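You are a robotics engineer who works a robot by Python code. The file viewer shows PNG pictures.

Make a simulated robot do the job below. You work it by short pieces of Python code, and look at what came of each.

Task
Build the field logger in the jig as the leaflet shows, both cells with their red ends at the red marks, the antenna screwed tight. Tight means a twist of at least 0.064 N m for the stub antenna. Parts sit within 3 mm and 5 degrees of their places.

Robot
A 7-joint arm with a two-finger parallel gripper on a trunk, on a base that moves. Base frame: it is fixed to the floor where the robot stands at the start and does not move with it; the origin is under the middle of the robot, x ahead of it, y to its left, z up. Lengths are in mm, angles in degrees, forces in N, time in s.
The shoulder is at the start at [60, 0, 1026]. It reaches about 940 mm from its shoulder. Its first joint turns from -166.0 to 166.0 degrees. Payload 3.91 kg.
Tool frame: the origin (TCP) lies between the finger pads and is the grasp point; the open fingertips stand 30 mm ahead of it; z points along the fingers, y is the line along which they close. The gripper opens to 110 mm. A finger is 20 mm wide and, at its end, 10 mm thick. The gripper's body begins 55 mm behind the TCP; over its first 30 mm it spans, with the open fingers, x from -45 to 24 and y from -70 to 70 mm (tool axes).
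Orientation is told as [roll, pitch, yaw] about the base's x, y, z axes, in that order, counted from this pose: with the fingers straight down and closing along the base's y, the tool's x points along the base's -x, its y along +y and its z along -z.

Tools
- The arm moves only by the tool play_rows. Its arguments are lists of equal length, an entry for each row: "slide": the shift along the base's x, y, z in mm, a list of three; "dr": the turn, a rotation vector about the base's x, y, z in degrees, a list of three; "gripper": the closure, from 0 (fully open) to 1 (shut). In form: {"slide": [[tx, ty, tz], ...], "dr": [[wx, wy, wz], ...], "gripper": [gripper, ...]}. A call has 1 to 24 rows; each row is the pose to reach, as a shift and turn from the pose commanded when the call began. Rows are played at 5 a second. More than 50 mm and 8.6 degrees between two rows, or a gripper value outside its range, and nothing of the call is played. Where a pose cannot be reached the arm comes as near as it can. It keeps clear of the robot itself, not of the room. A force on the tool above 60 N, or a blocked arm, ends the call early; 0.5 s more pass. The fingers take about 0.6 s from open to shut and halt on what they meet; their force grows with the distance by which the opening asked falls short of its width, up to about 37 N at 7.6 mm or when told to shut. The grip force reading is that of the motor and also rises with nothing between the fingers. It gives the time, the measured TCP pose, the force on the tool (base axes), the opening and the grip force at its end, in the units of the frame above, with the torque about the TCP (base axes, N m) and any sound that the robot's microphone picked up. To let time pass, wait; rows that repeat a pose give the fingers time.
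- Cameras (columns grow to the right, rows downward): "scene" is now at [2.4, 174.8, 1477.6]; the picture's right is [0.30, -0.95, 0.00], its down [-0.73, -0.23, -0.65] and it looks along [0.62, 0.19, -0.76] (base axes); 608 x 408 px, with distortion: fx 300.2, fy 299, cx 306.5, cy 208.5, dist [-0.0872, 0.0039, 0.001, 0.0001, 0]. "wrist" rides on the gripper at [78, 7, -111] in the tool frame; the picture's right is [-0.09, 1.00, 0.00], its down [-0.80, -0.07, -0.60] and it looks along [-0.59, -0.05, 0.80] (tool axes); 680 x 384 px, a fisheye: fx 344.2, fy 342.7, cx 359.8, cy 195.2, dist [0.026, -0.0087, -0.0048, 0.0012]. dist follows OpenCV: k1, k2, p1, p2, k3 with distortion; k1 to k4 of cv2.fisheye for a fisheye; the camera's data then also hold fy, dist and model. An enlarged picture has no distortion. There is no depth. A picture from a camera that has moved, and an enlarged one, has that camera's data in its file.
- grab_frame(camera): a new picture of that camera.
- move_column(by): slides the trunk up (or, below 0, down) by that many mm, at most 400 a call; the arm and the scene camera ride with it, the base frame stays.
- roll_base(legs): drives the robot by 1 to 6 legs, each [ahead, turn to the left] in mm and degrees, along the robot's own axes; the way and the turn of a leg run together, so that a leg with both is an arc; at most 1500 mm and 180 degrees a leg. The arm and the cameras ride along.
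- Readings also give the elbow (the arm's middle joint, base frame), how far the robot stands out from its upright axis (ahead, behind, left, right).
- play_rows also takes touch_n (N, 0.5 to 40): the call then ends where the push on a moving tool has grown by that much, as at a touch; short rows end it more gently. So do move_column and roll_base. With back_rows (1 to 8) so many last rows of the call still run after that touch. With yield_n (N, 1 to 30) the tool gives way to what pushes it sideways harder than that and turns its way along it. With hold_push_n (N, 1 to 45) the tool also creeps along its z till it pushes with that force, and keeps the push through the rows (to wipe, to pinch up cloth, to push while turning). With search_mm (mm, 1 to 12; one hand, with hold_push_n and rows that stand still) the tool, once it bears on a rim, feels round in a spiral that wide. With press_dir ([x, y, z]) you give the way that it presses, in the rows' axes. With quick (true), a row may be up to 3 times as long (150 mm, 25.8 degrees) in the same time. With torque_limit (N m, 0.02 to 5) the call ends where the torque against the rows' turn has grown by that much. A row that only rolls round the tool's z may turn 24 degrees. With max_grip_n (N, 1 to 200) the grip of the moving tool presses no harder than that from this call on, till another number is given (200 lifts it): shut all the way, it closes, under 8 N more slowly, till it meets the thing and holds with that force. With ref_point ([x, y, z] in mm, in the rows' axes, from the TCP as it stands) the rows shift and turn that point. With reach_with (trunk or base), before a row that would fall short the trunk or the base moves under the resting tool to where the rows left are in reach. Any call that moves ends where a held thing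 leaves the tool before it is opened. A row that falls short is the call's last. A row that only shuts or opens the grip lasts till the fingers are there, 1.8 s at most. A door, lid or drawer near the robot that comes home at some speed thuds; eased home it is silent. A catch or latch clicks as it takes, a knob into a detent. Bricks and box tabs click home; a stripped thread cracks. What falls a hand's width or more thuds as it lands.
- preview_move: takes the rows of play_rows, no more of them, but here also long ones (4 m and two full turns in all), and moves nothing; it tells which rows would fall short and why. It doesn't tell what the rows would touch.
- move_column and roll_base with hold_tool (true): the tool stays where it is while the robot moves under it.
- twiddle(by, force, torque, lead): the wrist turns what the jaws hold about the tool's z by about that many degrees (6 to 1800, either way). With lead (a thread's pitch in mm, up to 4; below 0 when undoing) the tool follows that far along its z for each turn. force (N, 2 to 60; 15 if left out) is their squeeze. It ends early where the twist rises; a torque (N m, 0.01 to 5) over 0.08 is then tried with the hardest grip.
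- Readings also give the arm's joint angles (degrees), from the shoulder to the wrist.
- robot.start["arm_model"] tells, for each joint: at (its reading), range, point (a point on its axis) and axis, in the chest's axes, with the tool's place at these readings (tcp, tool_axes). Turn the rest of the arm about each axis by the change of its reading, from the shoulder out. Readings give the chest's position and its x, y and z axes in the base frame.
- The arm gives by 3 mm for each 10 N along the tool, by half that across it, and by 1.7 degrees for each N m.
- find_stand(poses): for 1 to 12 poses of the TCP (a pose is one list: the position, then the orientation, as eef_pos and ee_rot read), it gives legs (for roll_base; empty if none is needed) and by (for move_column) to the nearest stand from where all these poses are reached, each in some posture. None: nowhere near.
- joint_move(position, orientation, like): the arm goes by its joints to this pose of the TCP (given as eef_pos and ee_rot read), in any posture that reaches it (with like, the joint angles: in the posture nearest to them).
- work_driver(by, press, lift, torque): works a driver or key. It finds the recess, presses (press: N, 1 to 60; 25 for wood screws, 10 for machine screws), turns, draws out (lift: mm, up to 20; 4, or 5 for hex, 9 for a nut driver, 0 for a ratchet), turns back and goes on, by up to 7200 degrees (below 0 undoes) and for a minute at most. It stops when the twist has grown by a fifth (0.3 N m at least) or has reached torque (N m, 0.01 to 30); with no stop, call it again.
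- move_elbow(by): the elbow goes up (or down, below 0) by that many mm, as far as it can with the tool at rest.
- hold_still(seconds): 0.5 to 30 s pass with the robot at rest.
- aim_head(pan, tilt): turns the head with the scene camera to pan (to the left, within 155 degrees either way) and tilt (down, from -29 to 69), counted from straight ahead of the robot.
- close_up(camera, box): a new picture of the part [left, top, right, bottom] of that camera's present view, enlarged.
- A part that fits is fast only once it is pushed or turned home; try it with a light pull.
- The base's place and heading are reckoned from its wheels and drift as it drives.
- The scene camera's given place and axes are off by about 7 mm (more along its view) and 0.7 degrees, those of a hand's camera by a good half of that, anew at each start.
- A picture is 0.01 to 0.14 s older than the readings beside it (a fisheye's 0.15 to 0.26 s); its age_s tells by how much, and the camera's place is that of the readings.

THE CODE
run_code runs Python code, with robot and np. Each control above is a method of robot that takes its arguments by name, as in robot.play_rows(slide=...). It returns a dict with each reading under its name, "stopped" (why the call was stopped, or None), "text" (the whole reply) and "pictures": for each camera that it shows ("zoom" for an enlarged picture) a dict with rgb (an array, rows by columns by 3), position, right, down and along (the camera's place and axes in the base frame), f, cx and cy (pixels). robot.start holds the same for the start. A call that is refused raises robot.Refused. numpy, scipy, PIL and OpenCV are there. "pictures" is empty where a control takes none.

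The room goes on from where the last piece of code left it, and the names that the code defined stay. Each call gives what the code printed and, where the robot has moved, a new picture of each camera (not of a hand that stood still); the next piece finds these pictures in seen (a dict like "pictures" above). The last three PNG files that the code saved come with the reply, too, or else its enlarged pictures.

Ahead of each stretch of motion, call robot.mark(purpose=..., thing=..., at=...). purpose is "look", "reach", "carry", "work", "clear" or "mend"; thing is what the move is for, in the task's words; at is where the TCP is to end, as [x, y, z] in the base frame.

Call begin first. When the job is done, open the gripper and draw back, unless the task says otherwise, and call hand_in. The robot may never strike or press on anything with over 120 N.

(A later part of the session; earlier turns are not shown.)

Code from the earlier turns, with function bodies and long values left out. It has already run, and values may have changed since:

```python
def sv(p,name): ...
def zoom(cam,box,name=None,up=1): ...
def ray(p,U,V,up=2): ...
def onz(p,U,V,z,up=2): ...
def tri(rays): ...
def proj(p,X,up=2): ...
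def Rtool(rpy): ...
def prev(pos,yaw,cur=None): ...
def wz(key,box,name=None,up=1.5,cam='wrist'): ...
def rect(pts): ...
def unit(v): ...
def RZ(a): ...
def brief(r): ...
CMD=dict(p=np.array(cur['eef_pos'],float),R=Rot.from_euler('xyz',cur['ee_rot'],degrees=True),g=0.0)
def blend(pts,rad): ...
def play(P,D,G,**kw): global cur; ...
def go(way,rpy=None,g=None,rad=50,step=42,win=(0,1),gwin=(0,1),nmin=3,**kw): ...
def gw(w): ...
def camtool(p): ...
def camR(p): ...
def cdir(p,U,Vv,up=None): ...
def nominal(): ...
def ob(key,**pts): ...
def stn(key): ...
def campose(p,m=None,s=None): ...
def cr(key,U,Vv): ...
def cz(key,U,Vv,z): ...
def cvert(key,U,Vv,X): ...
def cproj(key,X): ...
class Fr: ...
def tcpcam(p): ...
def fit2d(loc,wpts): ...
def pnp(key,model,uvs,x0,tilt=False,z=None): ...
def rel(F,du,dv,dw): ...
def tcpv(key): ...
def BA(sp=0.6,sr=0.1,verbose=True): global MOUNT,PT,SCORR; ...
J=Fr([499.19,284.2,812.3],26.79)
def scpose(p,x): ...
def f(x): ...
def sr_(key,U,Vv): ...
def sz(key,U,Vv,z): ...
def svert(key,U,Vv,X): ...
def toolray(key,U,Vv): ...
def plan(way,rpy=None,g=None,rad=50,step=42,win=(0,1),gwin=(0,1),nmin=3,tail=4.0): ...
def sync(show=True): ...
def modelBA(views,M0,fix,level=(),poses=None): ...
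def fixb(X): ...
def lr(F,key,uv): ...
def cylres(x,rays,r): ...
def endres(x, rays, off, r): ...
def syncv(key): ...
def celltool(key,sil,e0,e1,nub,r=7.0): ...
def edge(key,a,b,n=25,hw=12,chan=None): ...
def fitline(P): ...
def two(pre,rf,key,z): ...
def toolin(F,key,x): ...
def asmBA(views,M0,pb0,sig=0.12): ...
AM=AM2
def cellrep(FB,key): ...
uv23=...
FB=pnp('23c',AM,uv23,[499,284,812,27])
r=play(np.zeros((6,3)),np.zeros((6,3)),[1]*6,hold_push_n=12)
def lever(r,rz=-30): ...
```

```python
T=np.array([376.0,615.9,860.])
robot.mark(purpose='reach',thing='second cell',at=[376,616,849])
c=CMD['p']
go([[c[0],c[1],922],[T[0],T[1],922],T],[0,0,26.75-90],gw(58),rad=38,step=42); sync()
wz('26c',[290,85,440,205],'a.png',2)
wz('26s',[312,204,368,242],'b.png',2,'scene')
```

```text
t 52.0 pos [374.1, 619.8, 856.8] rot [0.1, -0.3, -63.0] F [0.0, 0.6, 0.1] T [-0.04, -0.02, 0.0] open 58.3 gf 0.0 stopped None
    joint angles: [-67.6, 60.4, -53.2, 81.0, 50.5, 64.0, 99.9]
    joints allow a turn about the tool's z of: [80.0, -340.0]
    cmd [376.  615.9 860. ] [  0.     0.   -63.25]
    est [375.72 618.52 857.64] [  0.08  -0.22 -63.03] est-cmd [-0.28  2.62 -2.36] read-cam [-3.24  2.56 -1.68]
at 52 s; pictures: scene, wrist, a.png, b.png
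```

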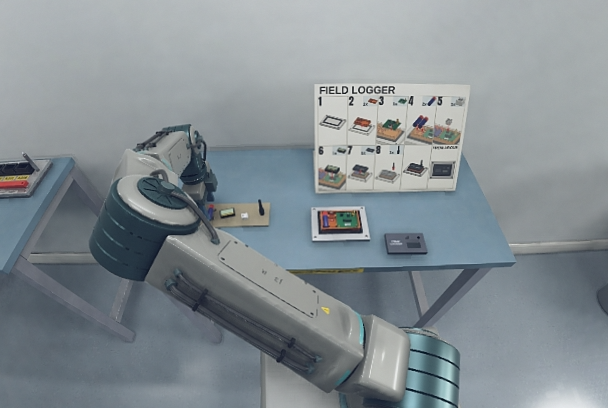

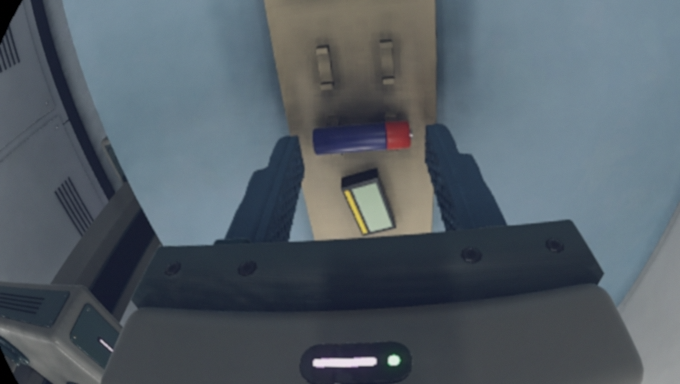

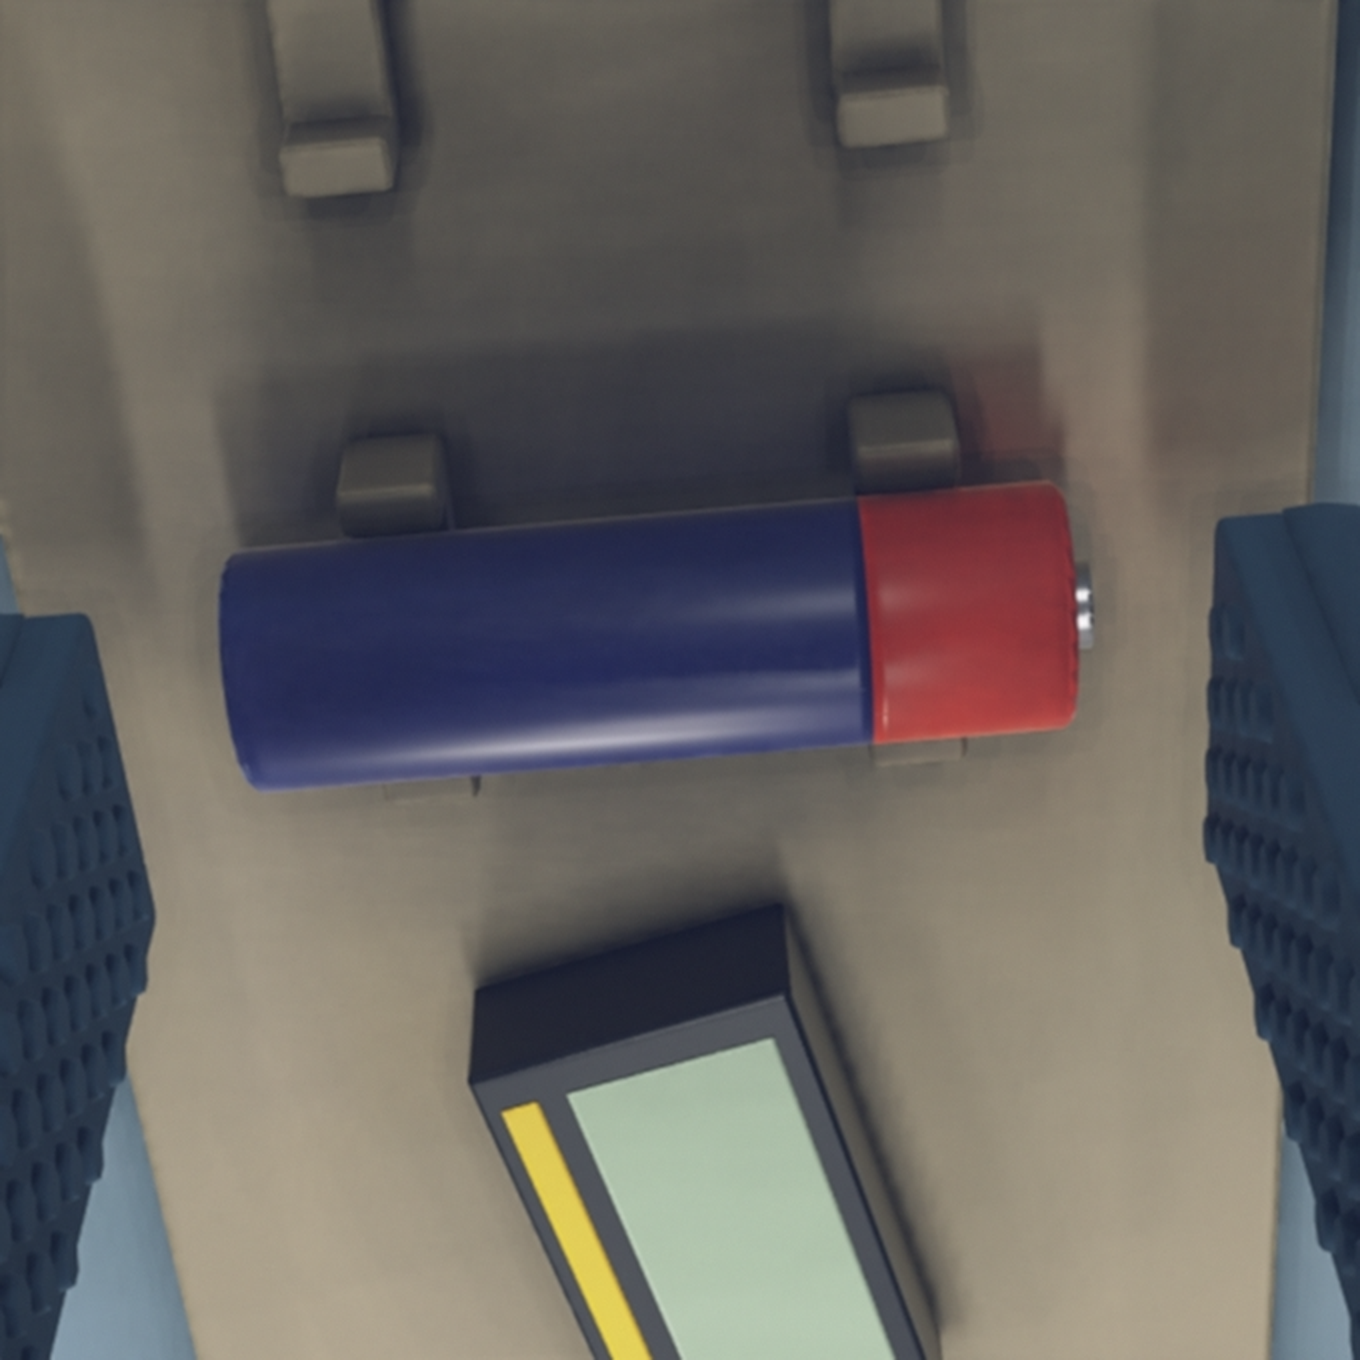

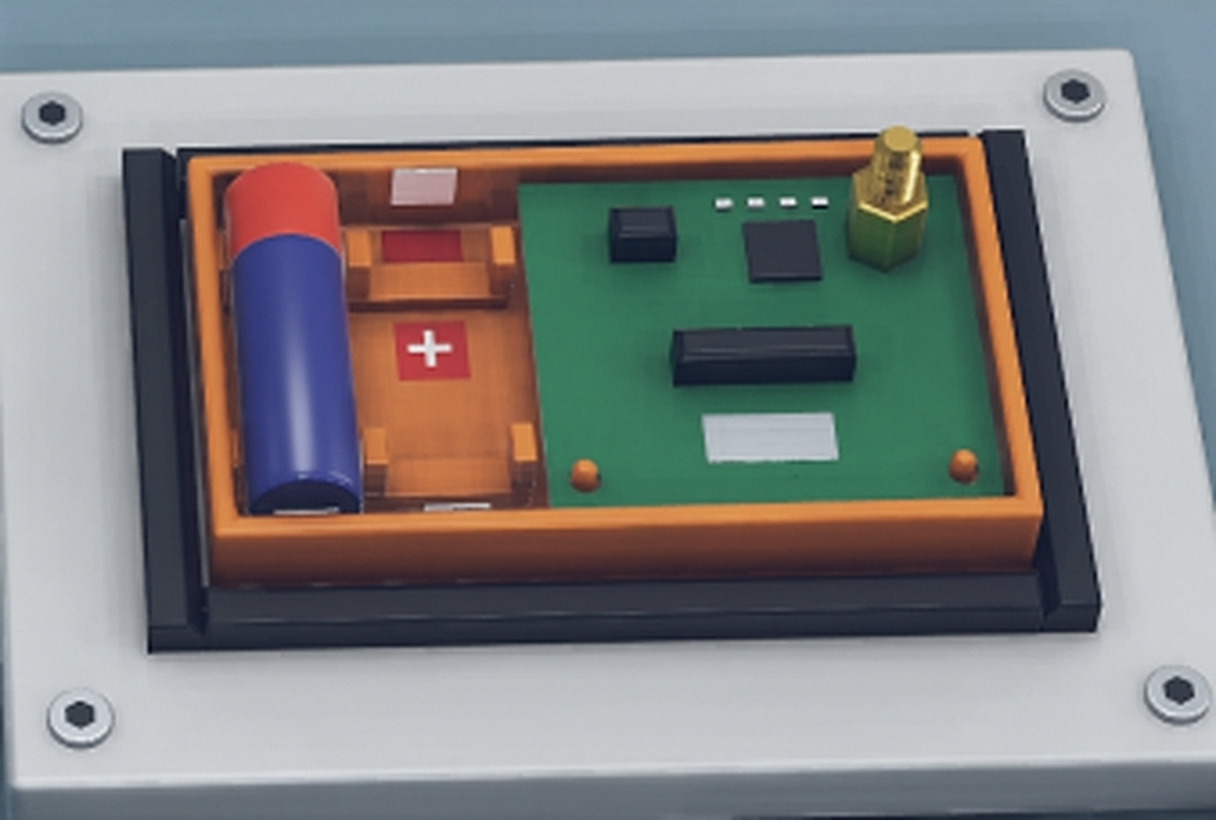

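```python
sil=fitline(edge('26c',(280,549),(830,500),n=10))+fitline(edge('26c',(300,786),(850,744),n=10))
celltool('26c',sil,(220,650),(1078,610),(1094,605),6.88)
wz('26d',[335,165,405,240],'a.png',1.5)
# first cell's depth from the scene: near face's top edge against the rim
FBs=None
rim=[sz('26s',*u,826.8) for u in [(187,156),(981,138),(1043,511),(214,534)]]; c=rect(rim); FBs=Fr([c[0],c[1],812.3],26.8)
o,d=sr_('26s',305,478); o=FBs.loc(o); d=FBs.M.T@d; print('cell top at near end',o+d*(-24.4-o[1])/d[1])
```

```text
axis x,z [-0.71 41.45] yaw -0.08807198413104321 ends [-24.73  23.38  24.72] len 48.11043898683492 49.448123470190225 res [-0.01  0.01 -0.01  0.01]
centre [499.02 283.86 826.8 ] L 99.90 W 57.27 yaw(long) 27.05 yaw(short) 27.06 sides [99.97 56.99 99.84 57.54]
cell top at near end [-38.78 -24.4   19.24]
at 52 s; pictures: a.png
```

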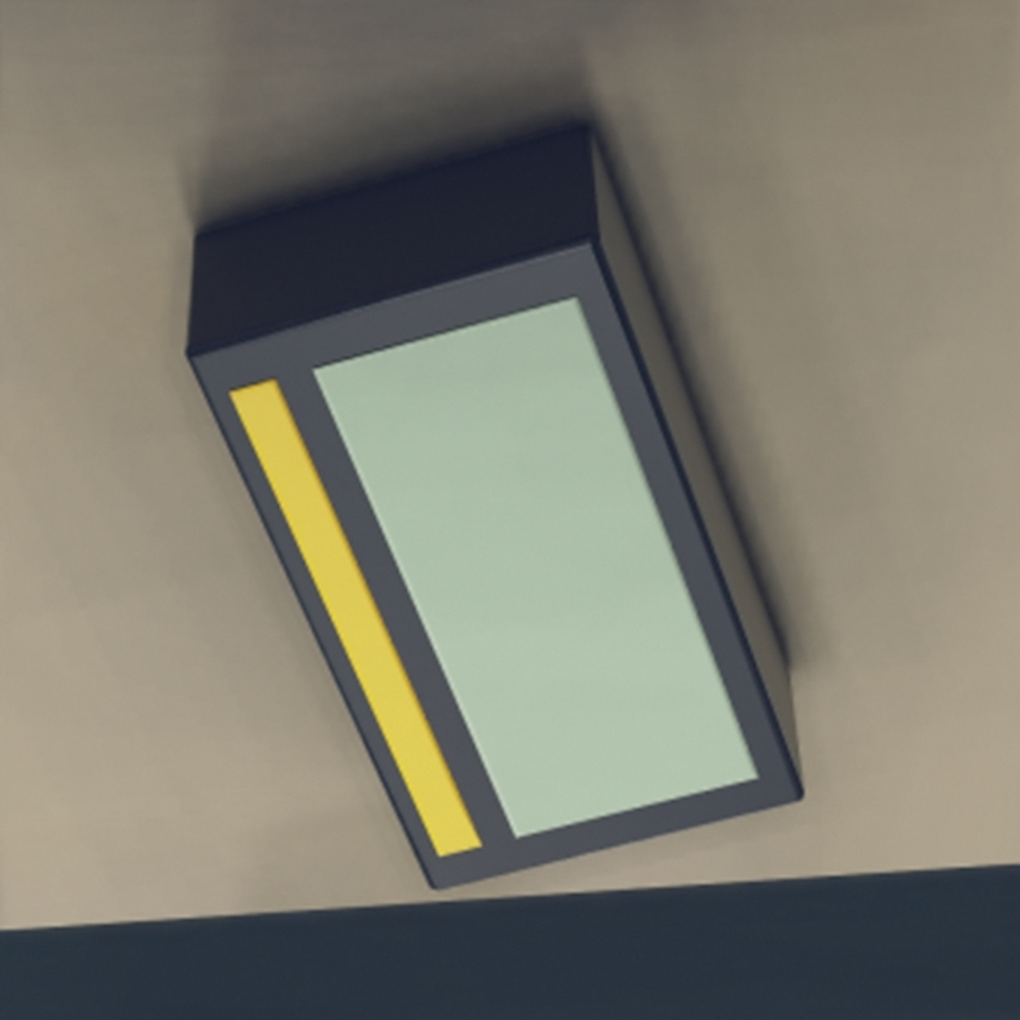

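```python
P_=[[0,0,-z] for z in (3.5,7,9.0,9.2,9.2,9.2)]
play(P_,np.zeros((6,3)),[gw(58)]*4+[1,1],max_grip_n=22); sync()
wz('27c',[290,95,440,215],'a.png',2)
```

```text
t 53.8 pos [376.0, 619.0, 849.3] rot [0.0, -0.2, -63.6] F [0.4, -0.2, 0.7] T [-0.02, 0.0, 0.01] open 48.3 gf 20.9 stopped None
    mean force: [-0.05, -0.39, 0.71]
    joint angles: [-67.4, 61.0, -52.7, 81.3, 50.9, 63.3, 99.9]
    joints allow a turn about the tool's z of: [80.0, -340.0]
    cmd [375.72 618.52 848.44] [  0.08  -0.22 -63.03]
    est [377.07 617.34 849.9 ] [  0.06  -0.18 -63.49] est-cmd [ 1.35 -1.18  1.46] read-cam [-2.15  3.33 -1.21]
at 54 s; pictures: scene, wrist, a.png
```

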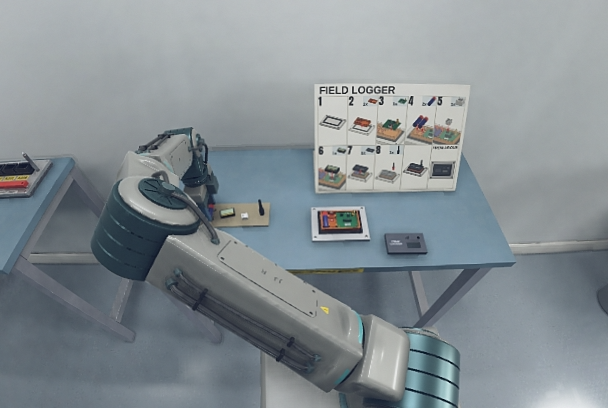

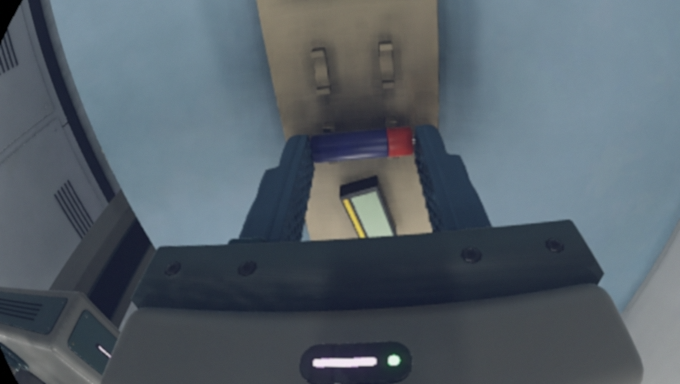

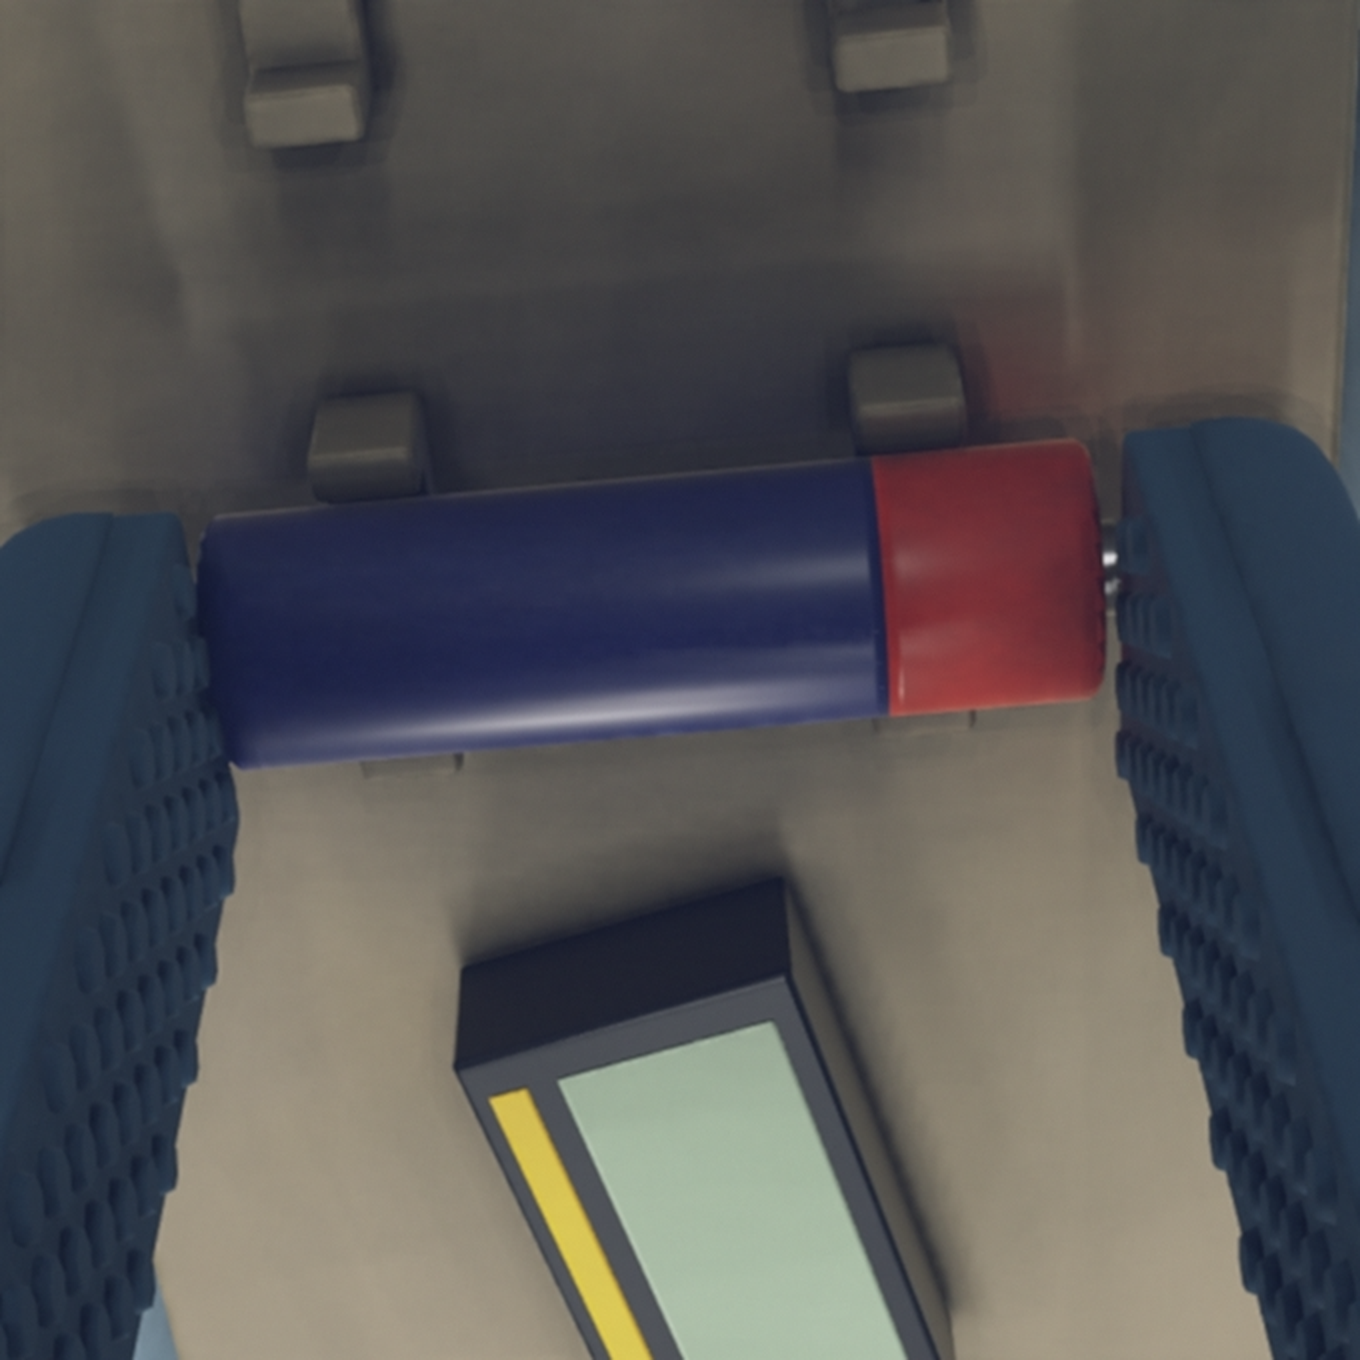

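```python
sil=fitline(edge('27c',(260,512),(850,461),n=10))+fitline(edge('27c',(290,765),(870,717),n=10))
xB,ys=celltool('27c',sil,(198,620),(1104,575),(1119,570),6.92)
T=np.array([483.5,317.1,869.])+rel(J,18.15-1.45+xB[0],0,0); print(T)
robot.mark(purpose='carry',thing='second cell',at=[T[0],T[1],857])
c=CMD['p']
go([[c[0],c[1],930],[T[0],T[1],930],T],[0,0,26.8-90+np.degrees(xB[2])*0],rad=45,step=42,win=(.15,.85)); sync()
wz('28c',[265,30,470,240],'a.png',2)
```

```text
axis x,z [ 0.03 32.63] yaw 0.2782487198235992 ends [-24.62  23.6   24.87] len 48.2209569137077 49.49052543437642 res [-0.02  0.02 -0.02  0.02]
[491.04 302.17 869.  ]
t 57.1 pos [489.5, 303.3, 869.7] rot [0.2, 0.3, -62.9] F [-0.3, 0.2, 0.1] T [-0.02, -0.03, 0.03] open 48.3 gf 20.3 stopped None
    joint angles: [-50.3, 40.0, -56.9, 122.3, 49.9, 45.1, 54.4]
    joints allow a turn about the tool's z of: [130.0, -330.0]
    cmd [491.04 302.17 869.  ] [  0.    0.  -63.2]
    est [491.1  302.32 870.52] [  0.18   0.27 -62.92] est-cmd [0.06 0.15 1.52] read-cam [-3.2   1.96 -1.64]
at 57 s; pictures: scene, wrist, a.png
```

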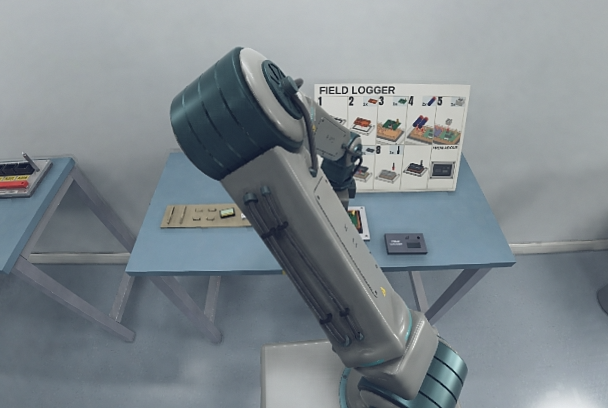

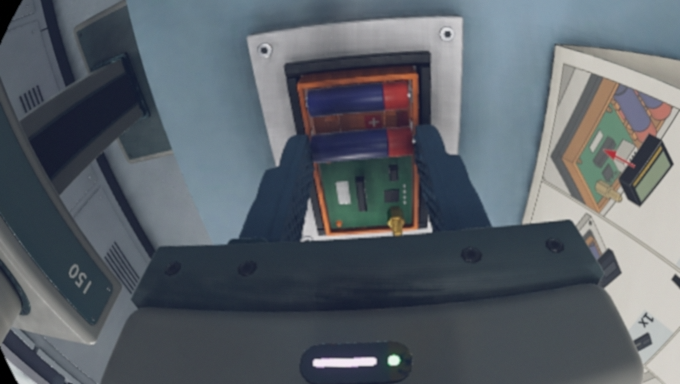

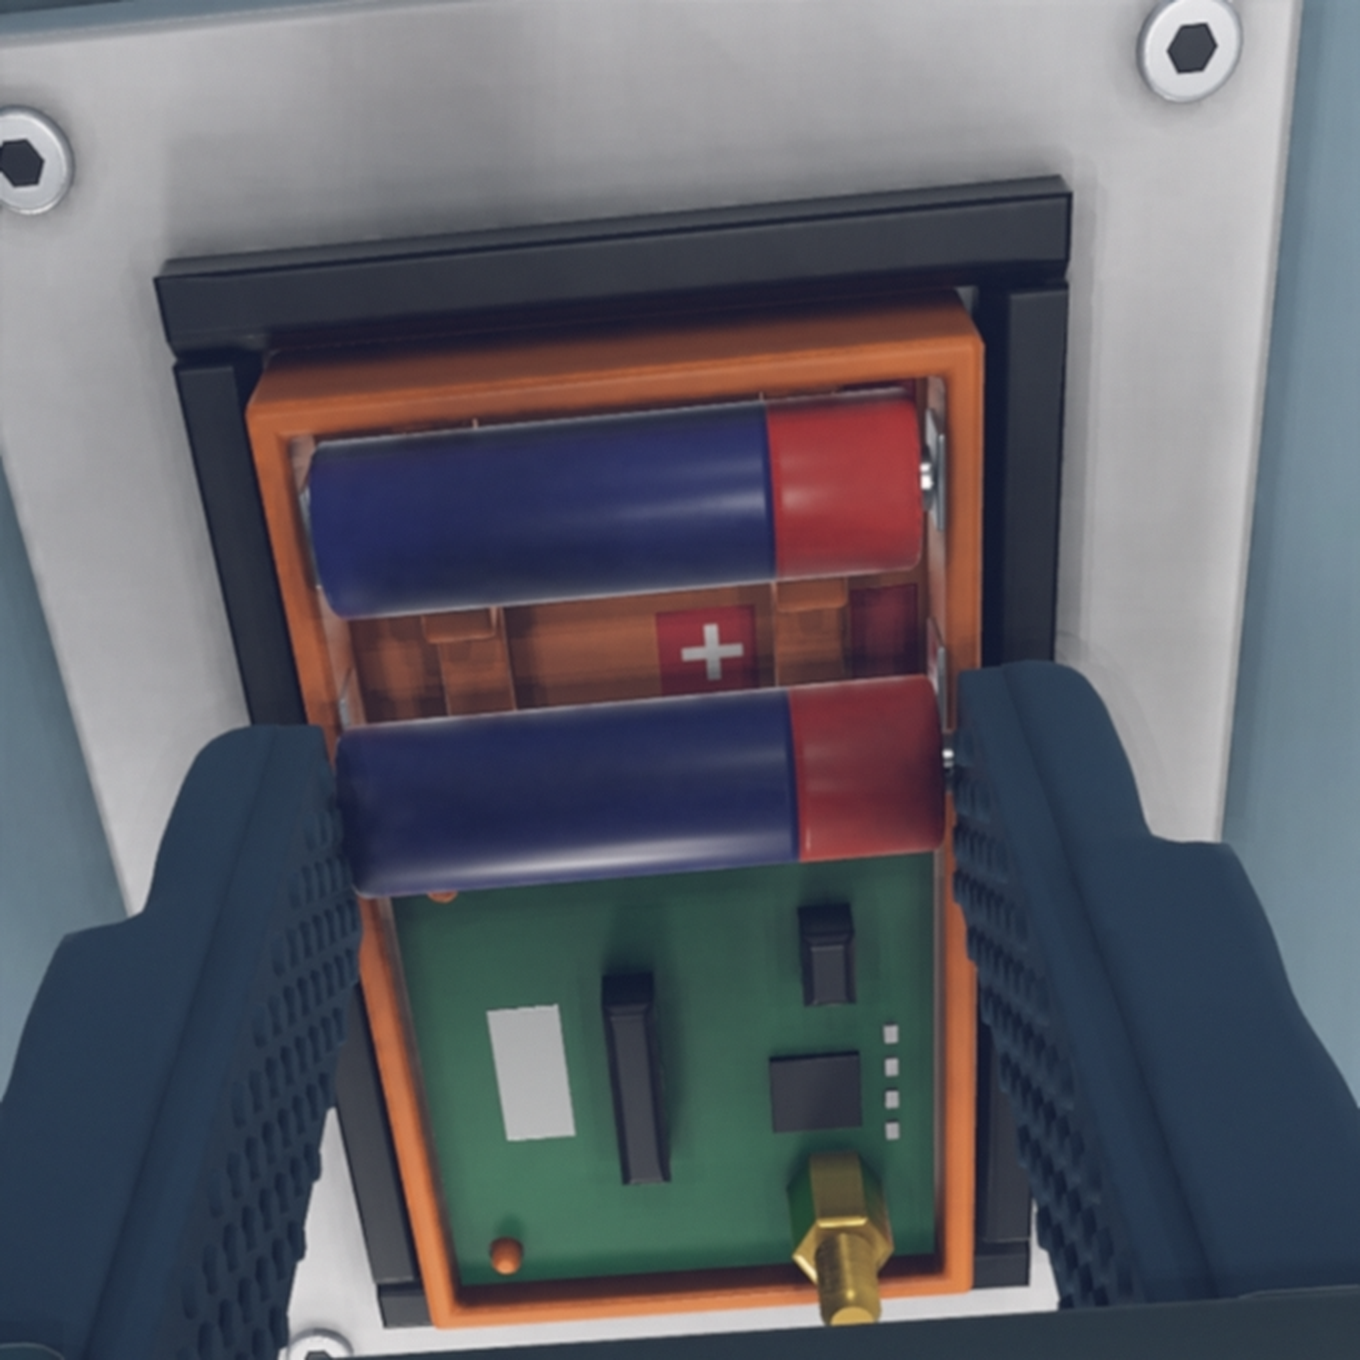

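```python
uv28=dict(bNL=(246,410),bFL=(984,342),bNR=(434,1329),bFR=(971,1289),pR=(712,651.5),pegR=(507,1258),PlNL=(487,1011),PlFL=(558,1005),PlFR=(575,1135),PlNR=(508,1141),cFL=(941,482),Ph2FR=(855,1002),Ph2NR=(806,1005),Ph1NR=(624,1184),Ph1FR=(670,1181),PNR=(463,1286),PFR=(935,1254))
FB=pnp('28c',AM,uv28,[499,284,812,27])
print('tip',toolin(FB,'28c',[0,0,30]),'cell',toolin(FB,'28c',[-0.1,-24.62,32.6]),toolin(FB,'28c',[0.15,24.87,32.6]),tcpv('28c')[1].as_euler('xyz',degrees=True)[2]+90-FB.yaw)
```

```text
pnp 28c [501.23 284.01 812.58  26.91] res [0.11 0.35 0.14 0.64 0.06 0.25 0.12 0.1  0.25 0.24 0.13 0.21 0.14 0.06 0.28 0.07 0.15]
tip [-19.44   0.31  28.76] cell [-19.29 -24.3   26.09] [-19.66  25.19  26.23] 0.14430386293461694
at 57 s; pictures: none, as the robot has not moved
```

```python
d=rel(J,-1.0,-0.3,0)
P_=[d*0.7+[0,0,-1],d+[0,0,-3]]+[d+[0,0,-z] for z in (5.5,8,10,12,13.5)]
r=play(P_,[[0,0,-.35]]*7,[1]*7,touch_n=4)
if r['eef_pos'][2]<862.6:
    robot.mark(purpose='work',thing='second cell, pushed home',at=[490,303,857])
    r=play(np.zeros((6,3)),np.zeros((6,3)),[1]*6,hold_push_n=12); lever(r)
sync()
wz('29c',[265,30,470,240],'a.png',2)
```

```text
t 58.8 pos [489.5, 303.6, 861.8] rot [0.3, 0.1, -63.5] F [0.5, -1.0, -1.2] T [-0.04, 0.0, 0.0] open 48.3 gf 20.5 stopped stopped in row 6: the force on the tool changed by as much as was asked; the commanded pose now lies on the row's line, as far along as the tool got
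    joint angles: [-49.6, 40.8, -55.8, 122.4, 51.0, 44.3, 54.3]
    joints allow a turn about the tool's z of: [130.0, -330.0]
    stopped in row 6: the force on the tool changed by as much as was asked; the commanded pose now lies on the row's line, as far along as the tool got
    cmd [489.5 303.6 861.8] [  0.3   0.1 -63.5]
t 60.1 pos [489.9, 303.5, 857.0] rot [0.2, 0.1, -63.4] F [0.6, -1.2, 10.9] T [-0.07, 0.07, -0.01] open 48.3 gf 20.9 stopped None
    mean force: [0.22, -1.18, 6.07]
    joint angles: [-49.0, 41.3, -55.0, 122.4, 51.6, 43.8, 53.8]
    joints allow a turn about the tool's z of: [130.0, -330.0]
    heard: snap
    cmd [489.9 303.5 857. ] [  0.2   0.1 -63.4]
contact at (u,v) from TCP [-0.85 -8.61  0.  ] F [ 1.34 -0.01 10.9 ]
    est [490.61 301.64 857.17] [  0.21   0.1  -63.42] est-cmd [ 0.71 -1.86  0.17] read-cam [-1.42  3.71 -0.33]
at 60 s; pictures: scene, wrist, a.png
```

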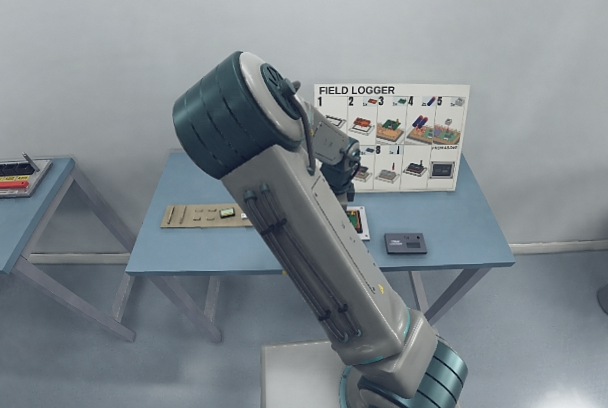

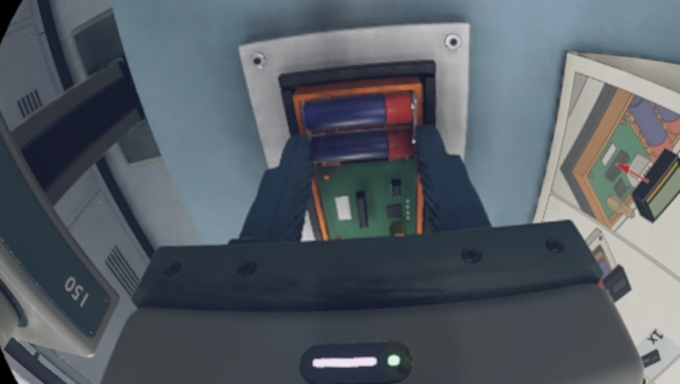

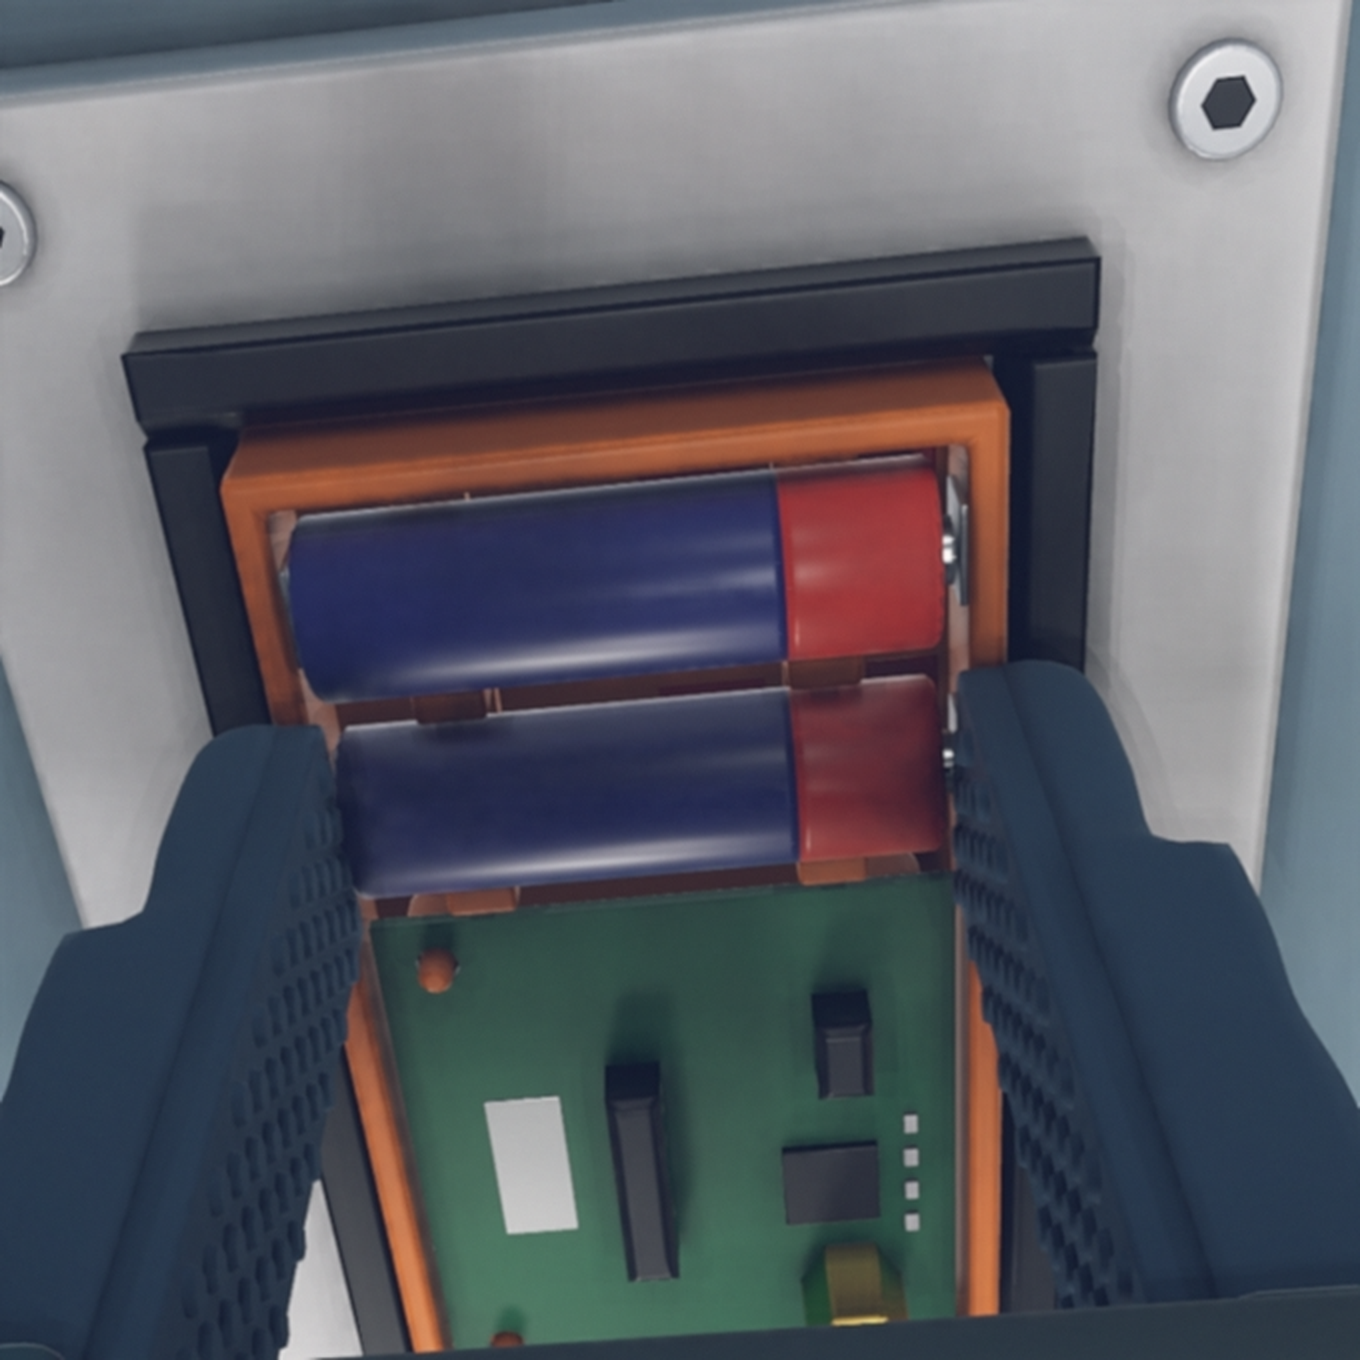

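```python
robot.mark(purpose='clear',thing='second cell',at=[490,303,858])
play([[0,0,4],[0,0,4]],np.zeros((2,3)),[1,gw(57)]); sync()
T=np.array([409.0,525.3,866.])
robot.mark(purpose='reach',thing='sensor',at=[409,525,841])
c=CMD['p']
go([[c[0],c[1],925],[T[0],T[1],925],T],[0,0,36.15],gw(26),rad=32,step=42,win=(.1,.85),gwin=(.15,.5)); sync()
wz('30s',[312,204,368,242],'b.png',2,'scene')
```

```text
t 61.6 pos [488.3, 304.3, 856.8] rot [-0.1, 0.0, -63.3] F [-0.8, -0.2, -0.4] T [-0.04, 0.01, 0.0] open 56.9 gf 0.0 stopped None
    joint angles: [-49.3, 41.3, -55.1, 122.3, 51.4, 43.9, 54.2]
    joints allow a turn about the tool's z of: [130.0, -330.0]
    cmd [490.61 301.64 861.17] [  0.21   0.1  -63.42]
    est [489.9  303.99 857.5 ] [ -0.04  -0.   -63.31] est-cmd [-0.71  2.35 -3.66] read-cam [-3.21  0.62 -1.4 ]
t 65.6 pos [407.5, 523.7, 864.2] rot [0.2, 0.3, 35.9] F [1.1, 0.9, 1.3] T [-0.04, -0.02, 0.01] open 25.6 gf 0.0 stopped None
    joint angles: [-53.8, 43.3, -33.1, 98.5, 30.8, 47.7, 1.3]
    joints allow a turn about the tool's z of: [190.0, -240.0]
    cmd [409.  525.3 866. ] [ 0.    0.   36.15]
    est [407.78 524.44 864.42] [ 0.19  0.31 35.9 ] est-cmd [-1.22 -0.86 -1.58] read-cam [-0.56 -1.48 -0.43]
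at 66 s; pictures: scene, wrist, b.png
```

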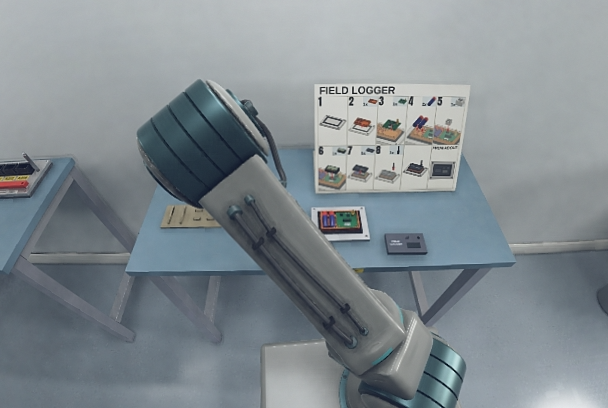

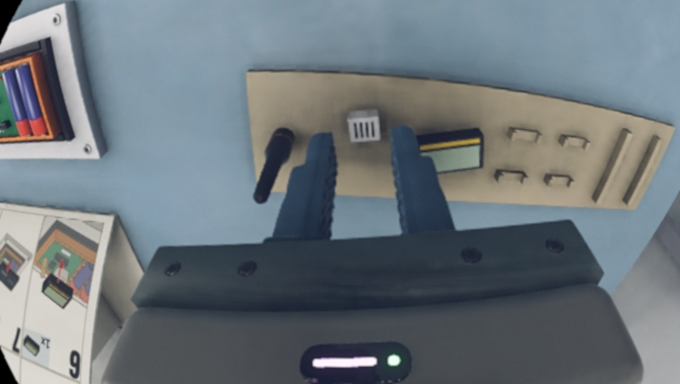

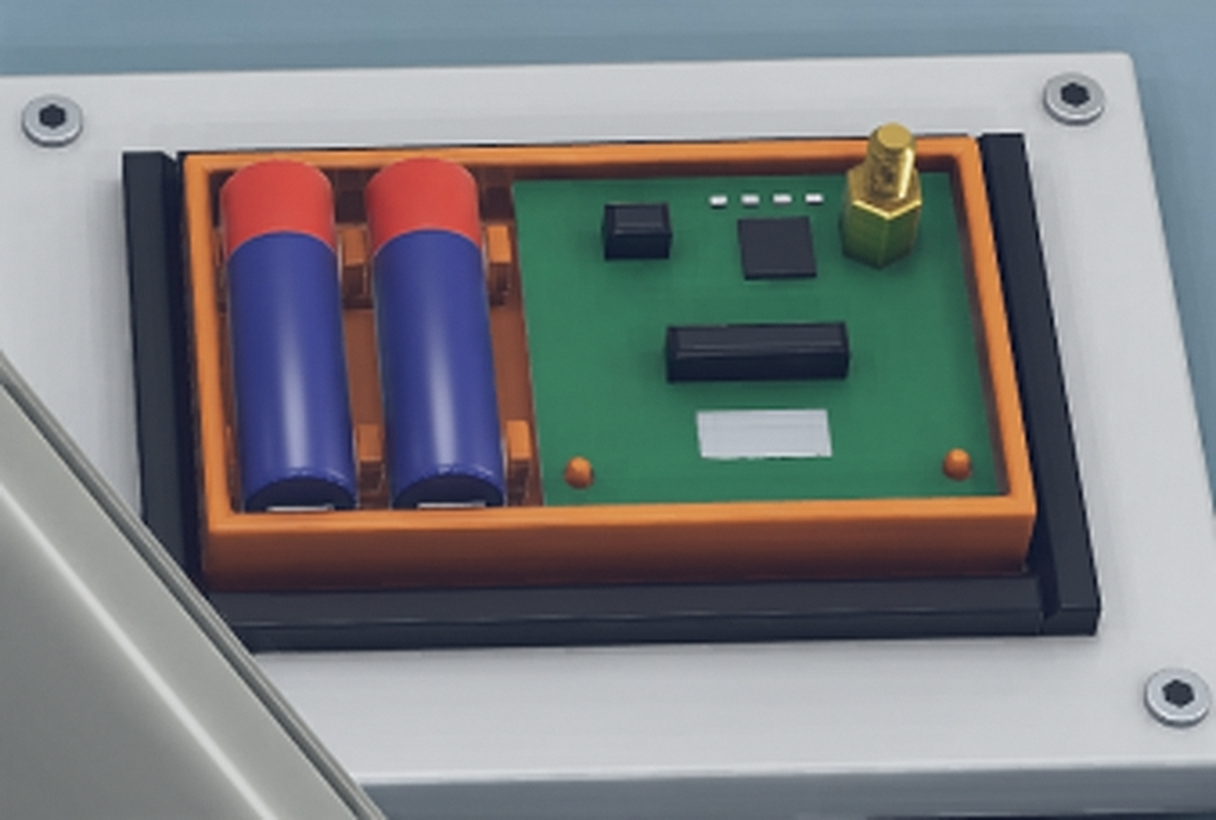

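```python
wz('30a',[335,98,393,156],'a.png',1.5)
wz('30b',[245,120,305,208],'b.png',1.5)
wz('30c',[412,115,492,185],'c.png',1.5)
```

```text
at 66 s; pictures: a.png, b.png, c.png
```

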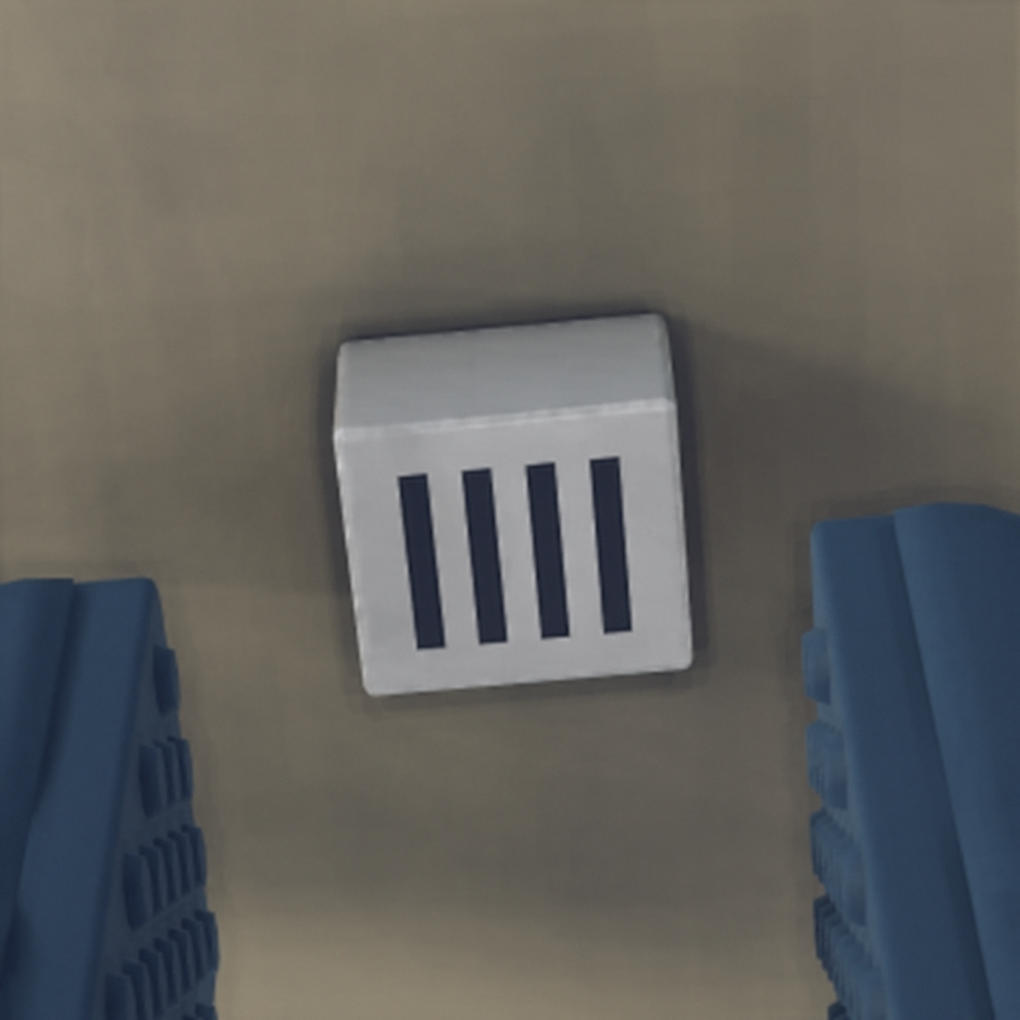

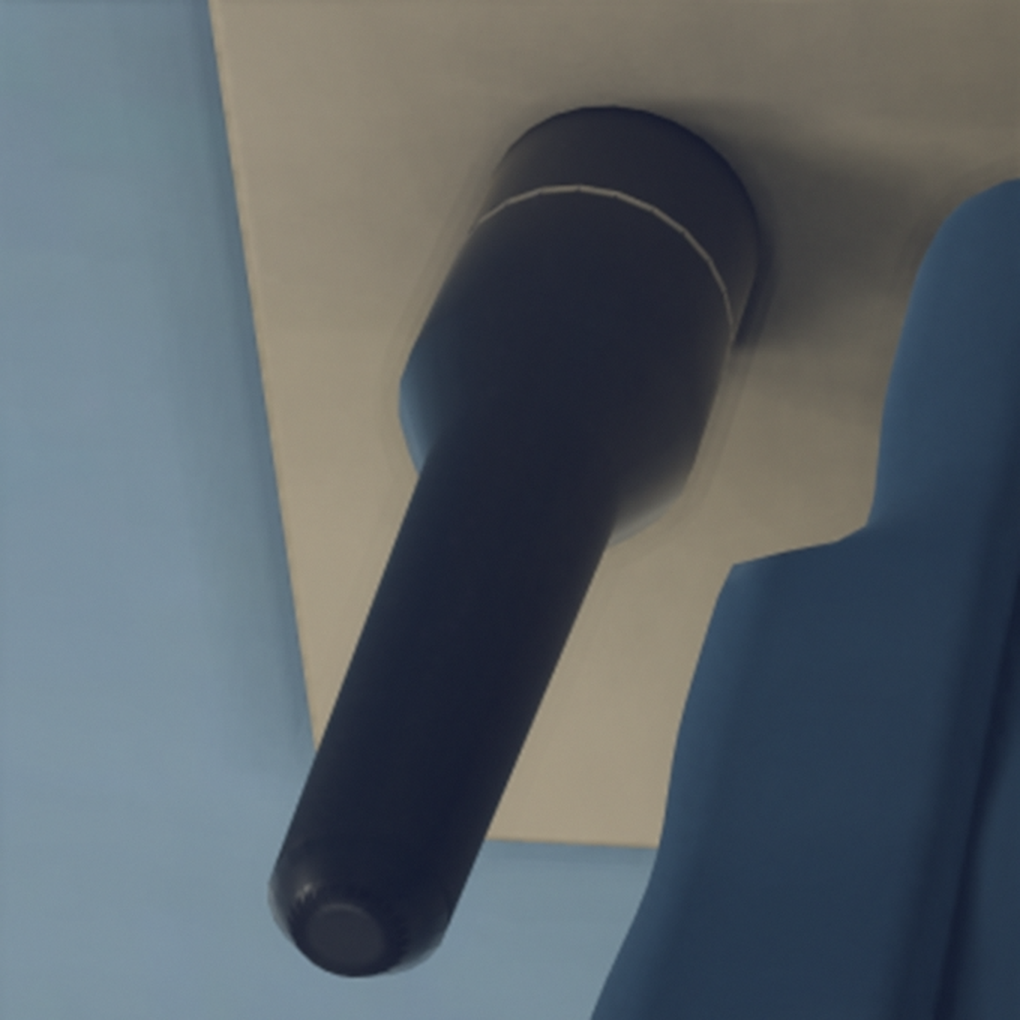

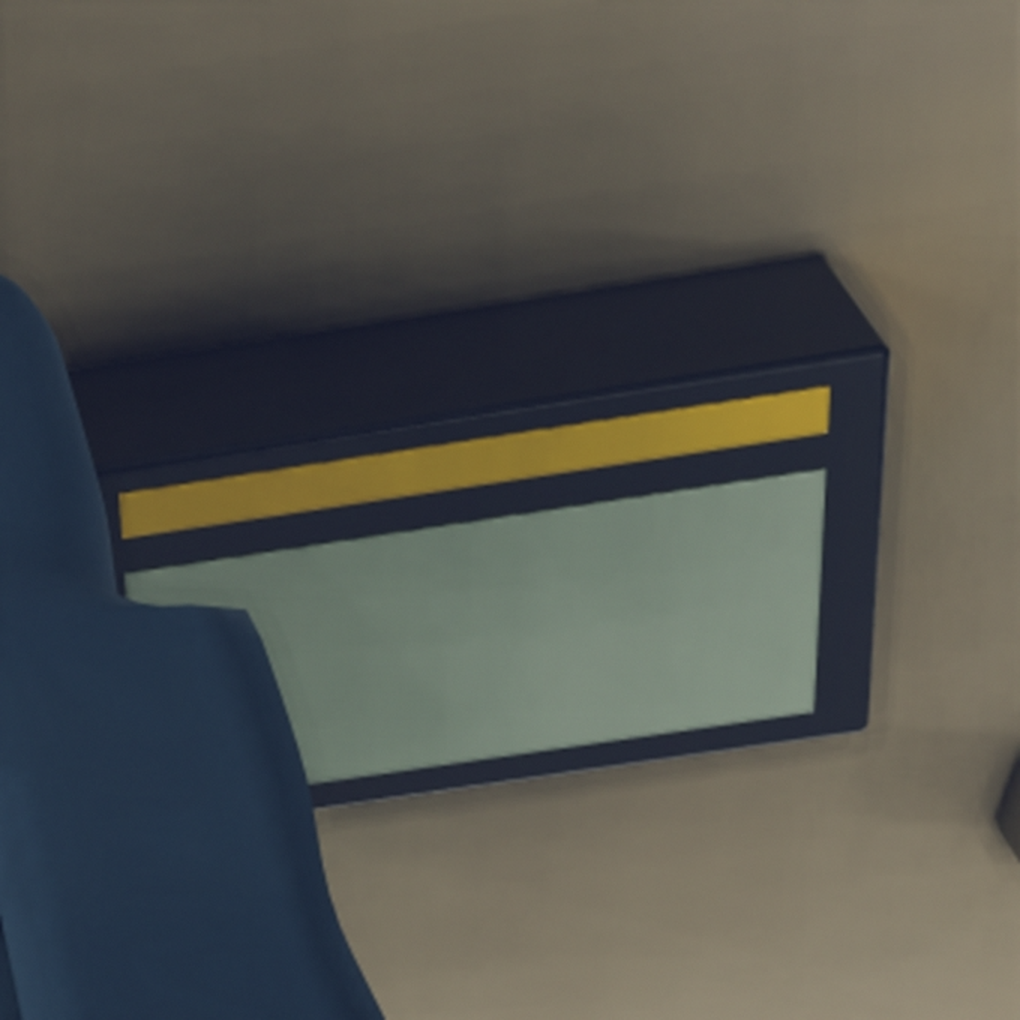

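```python
for n,a,b in [('yNL',(830,386),(229,392)),('yNR',(119,493),(438,857)),('gNL',(827,468),(313,370)),('gFL',(814,712),(577,297)),('dNL',(889,350),(186,356)),('dFL',(867,728),(597,239)),('dNLb',(822,253),(195,235))]:
    print(n,*tri([cr('30c',*a),cr('26d',*b)]))
print('disp');rect([cz('26d',*a,817.3) for a in [(597,239),(805,798),(433,890),(186,356)]])
for z in (816.5,817.5):
    c=rect([cz('30a',*a,z) for a in [(693,669),(365,697),(333,434),(677,402)]]); F=Fr(c,36.2)
    print([F.loc(cz('30a',*a,z)) for a in [(633,631),(416,650),(398,477),(619,457)]])
    print(cvert('30a',663,312,cz('30a',677,402,z)),cvert('30a',339,342,cz('30a',333,434,z)))
print(tri([cr('30b',345,932),sr_('11sd',764,141)]))
print(tcpv('30a')[0])
```

```text
yNL [379.28 581.57 817.4 ] [1.38, 1.38]
yNR [400.88 556.09 817.69] [1.5, 1.5]
gNL [382.66 584.46 817.42] [1.45, 1.45]
gFL [393.26 593.48 817.34] [1.46, 1.46]
dNL [376.52 582.75 817.23] [1.39, 1.39]
dFL [392.85 596.76 816.87] [1.55, 1.55]
dNLb [376.53 582.8  806.45] [1.36, 1.36]
disp
centre [398.83 574.76 817.3 ] L 39.16 W 21.65 yaw(long) 40.43 yaw(short) 40.58 sides [39.22 21.62 39.11 21.68]
centre [406.89 525.57 816.5 ] L 15.73 W 13.51 yaw(long) 36.06 yaw(short) 35.79 sides [15.7  13.48 15.75 13.54]
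[array([-5.1 ,  4.52,  0.  ]), array([5.21, 4.49, 0.  ]), array([ 5.1 , -4.36,  0.  ]), array([-5.1 , -4.34,  0.  ])]
[396.87 527.84 805.89] [406.05 515.26 805.84]
centre [406.48 525.31 817.5 ] L 15.63 W 13.43 yaw(long) 36.06 yaw(short) 35.79 sides [15.61 13.39 15.66 13.46]
[array([-5.07,  4.49,  0.  ]), array([5.18, 4.46, 0.  ]), array([ 5.07, -4.34,  0.  ]), array([-5.07, -4.31,  0.  ])]
[396.53 527.57 806.96] [405.66 515.07 806.9 ]
(array([442.15, 491.45, 861.43]), [0.81, 0.81])
[408.06 525.18 864.63]
at 66 s; pictures: none, as the robot has not moved
```

```python
syncv('30a')
T=np.array([406.7,525.45,841.4])
go([T+[0,0,12],T],[0,0,36.0],gw(23),rad=6,step=8,win=(0,.5),touch_n=4); sync()
wz('31a',[335,118,393,176],'a.png',1.5)
```

```text
tcpv [408.06 525.18 864.63] [ 0.17  0.32 35.9 ]
t 67.1 pos [407.1, 524.4, 842.7] rot [0.2, -0.2, 35.9] F [0.9, 0.3, 0.6] T [-0.01, 0.01, 0.02] open 23.0 gf 0.1 stopped None
    joint angles: [-53.1, 45.1, -31.6, 99.0, 31.9, 45.0, 0.7]
    joints allow a turn about the tool's z of: [190.0, -240.0]
    cmd [406.7  525.45 841.4 ] [ 0.  0. 36.]
    est [406.66 524.99 842.84] [ 0.16 -0.06 35.9 ] est-cmd [-0.04 -0.46  1.44] read-cam [ 0.88 -1.18 -0.29]
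at 67 s; pictures: scene, wrist, a.png
```

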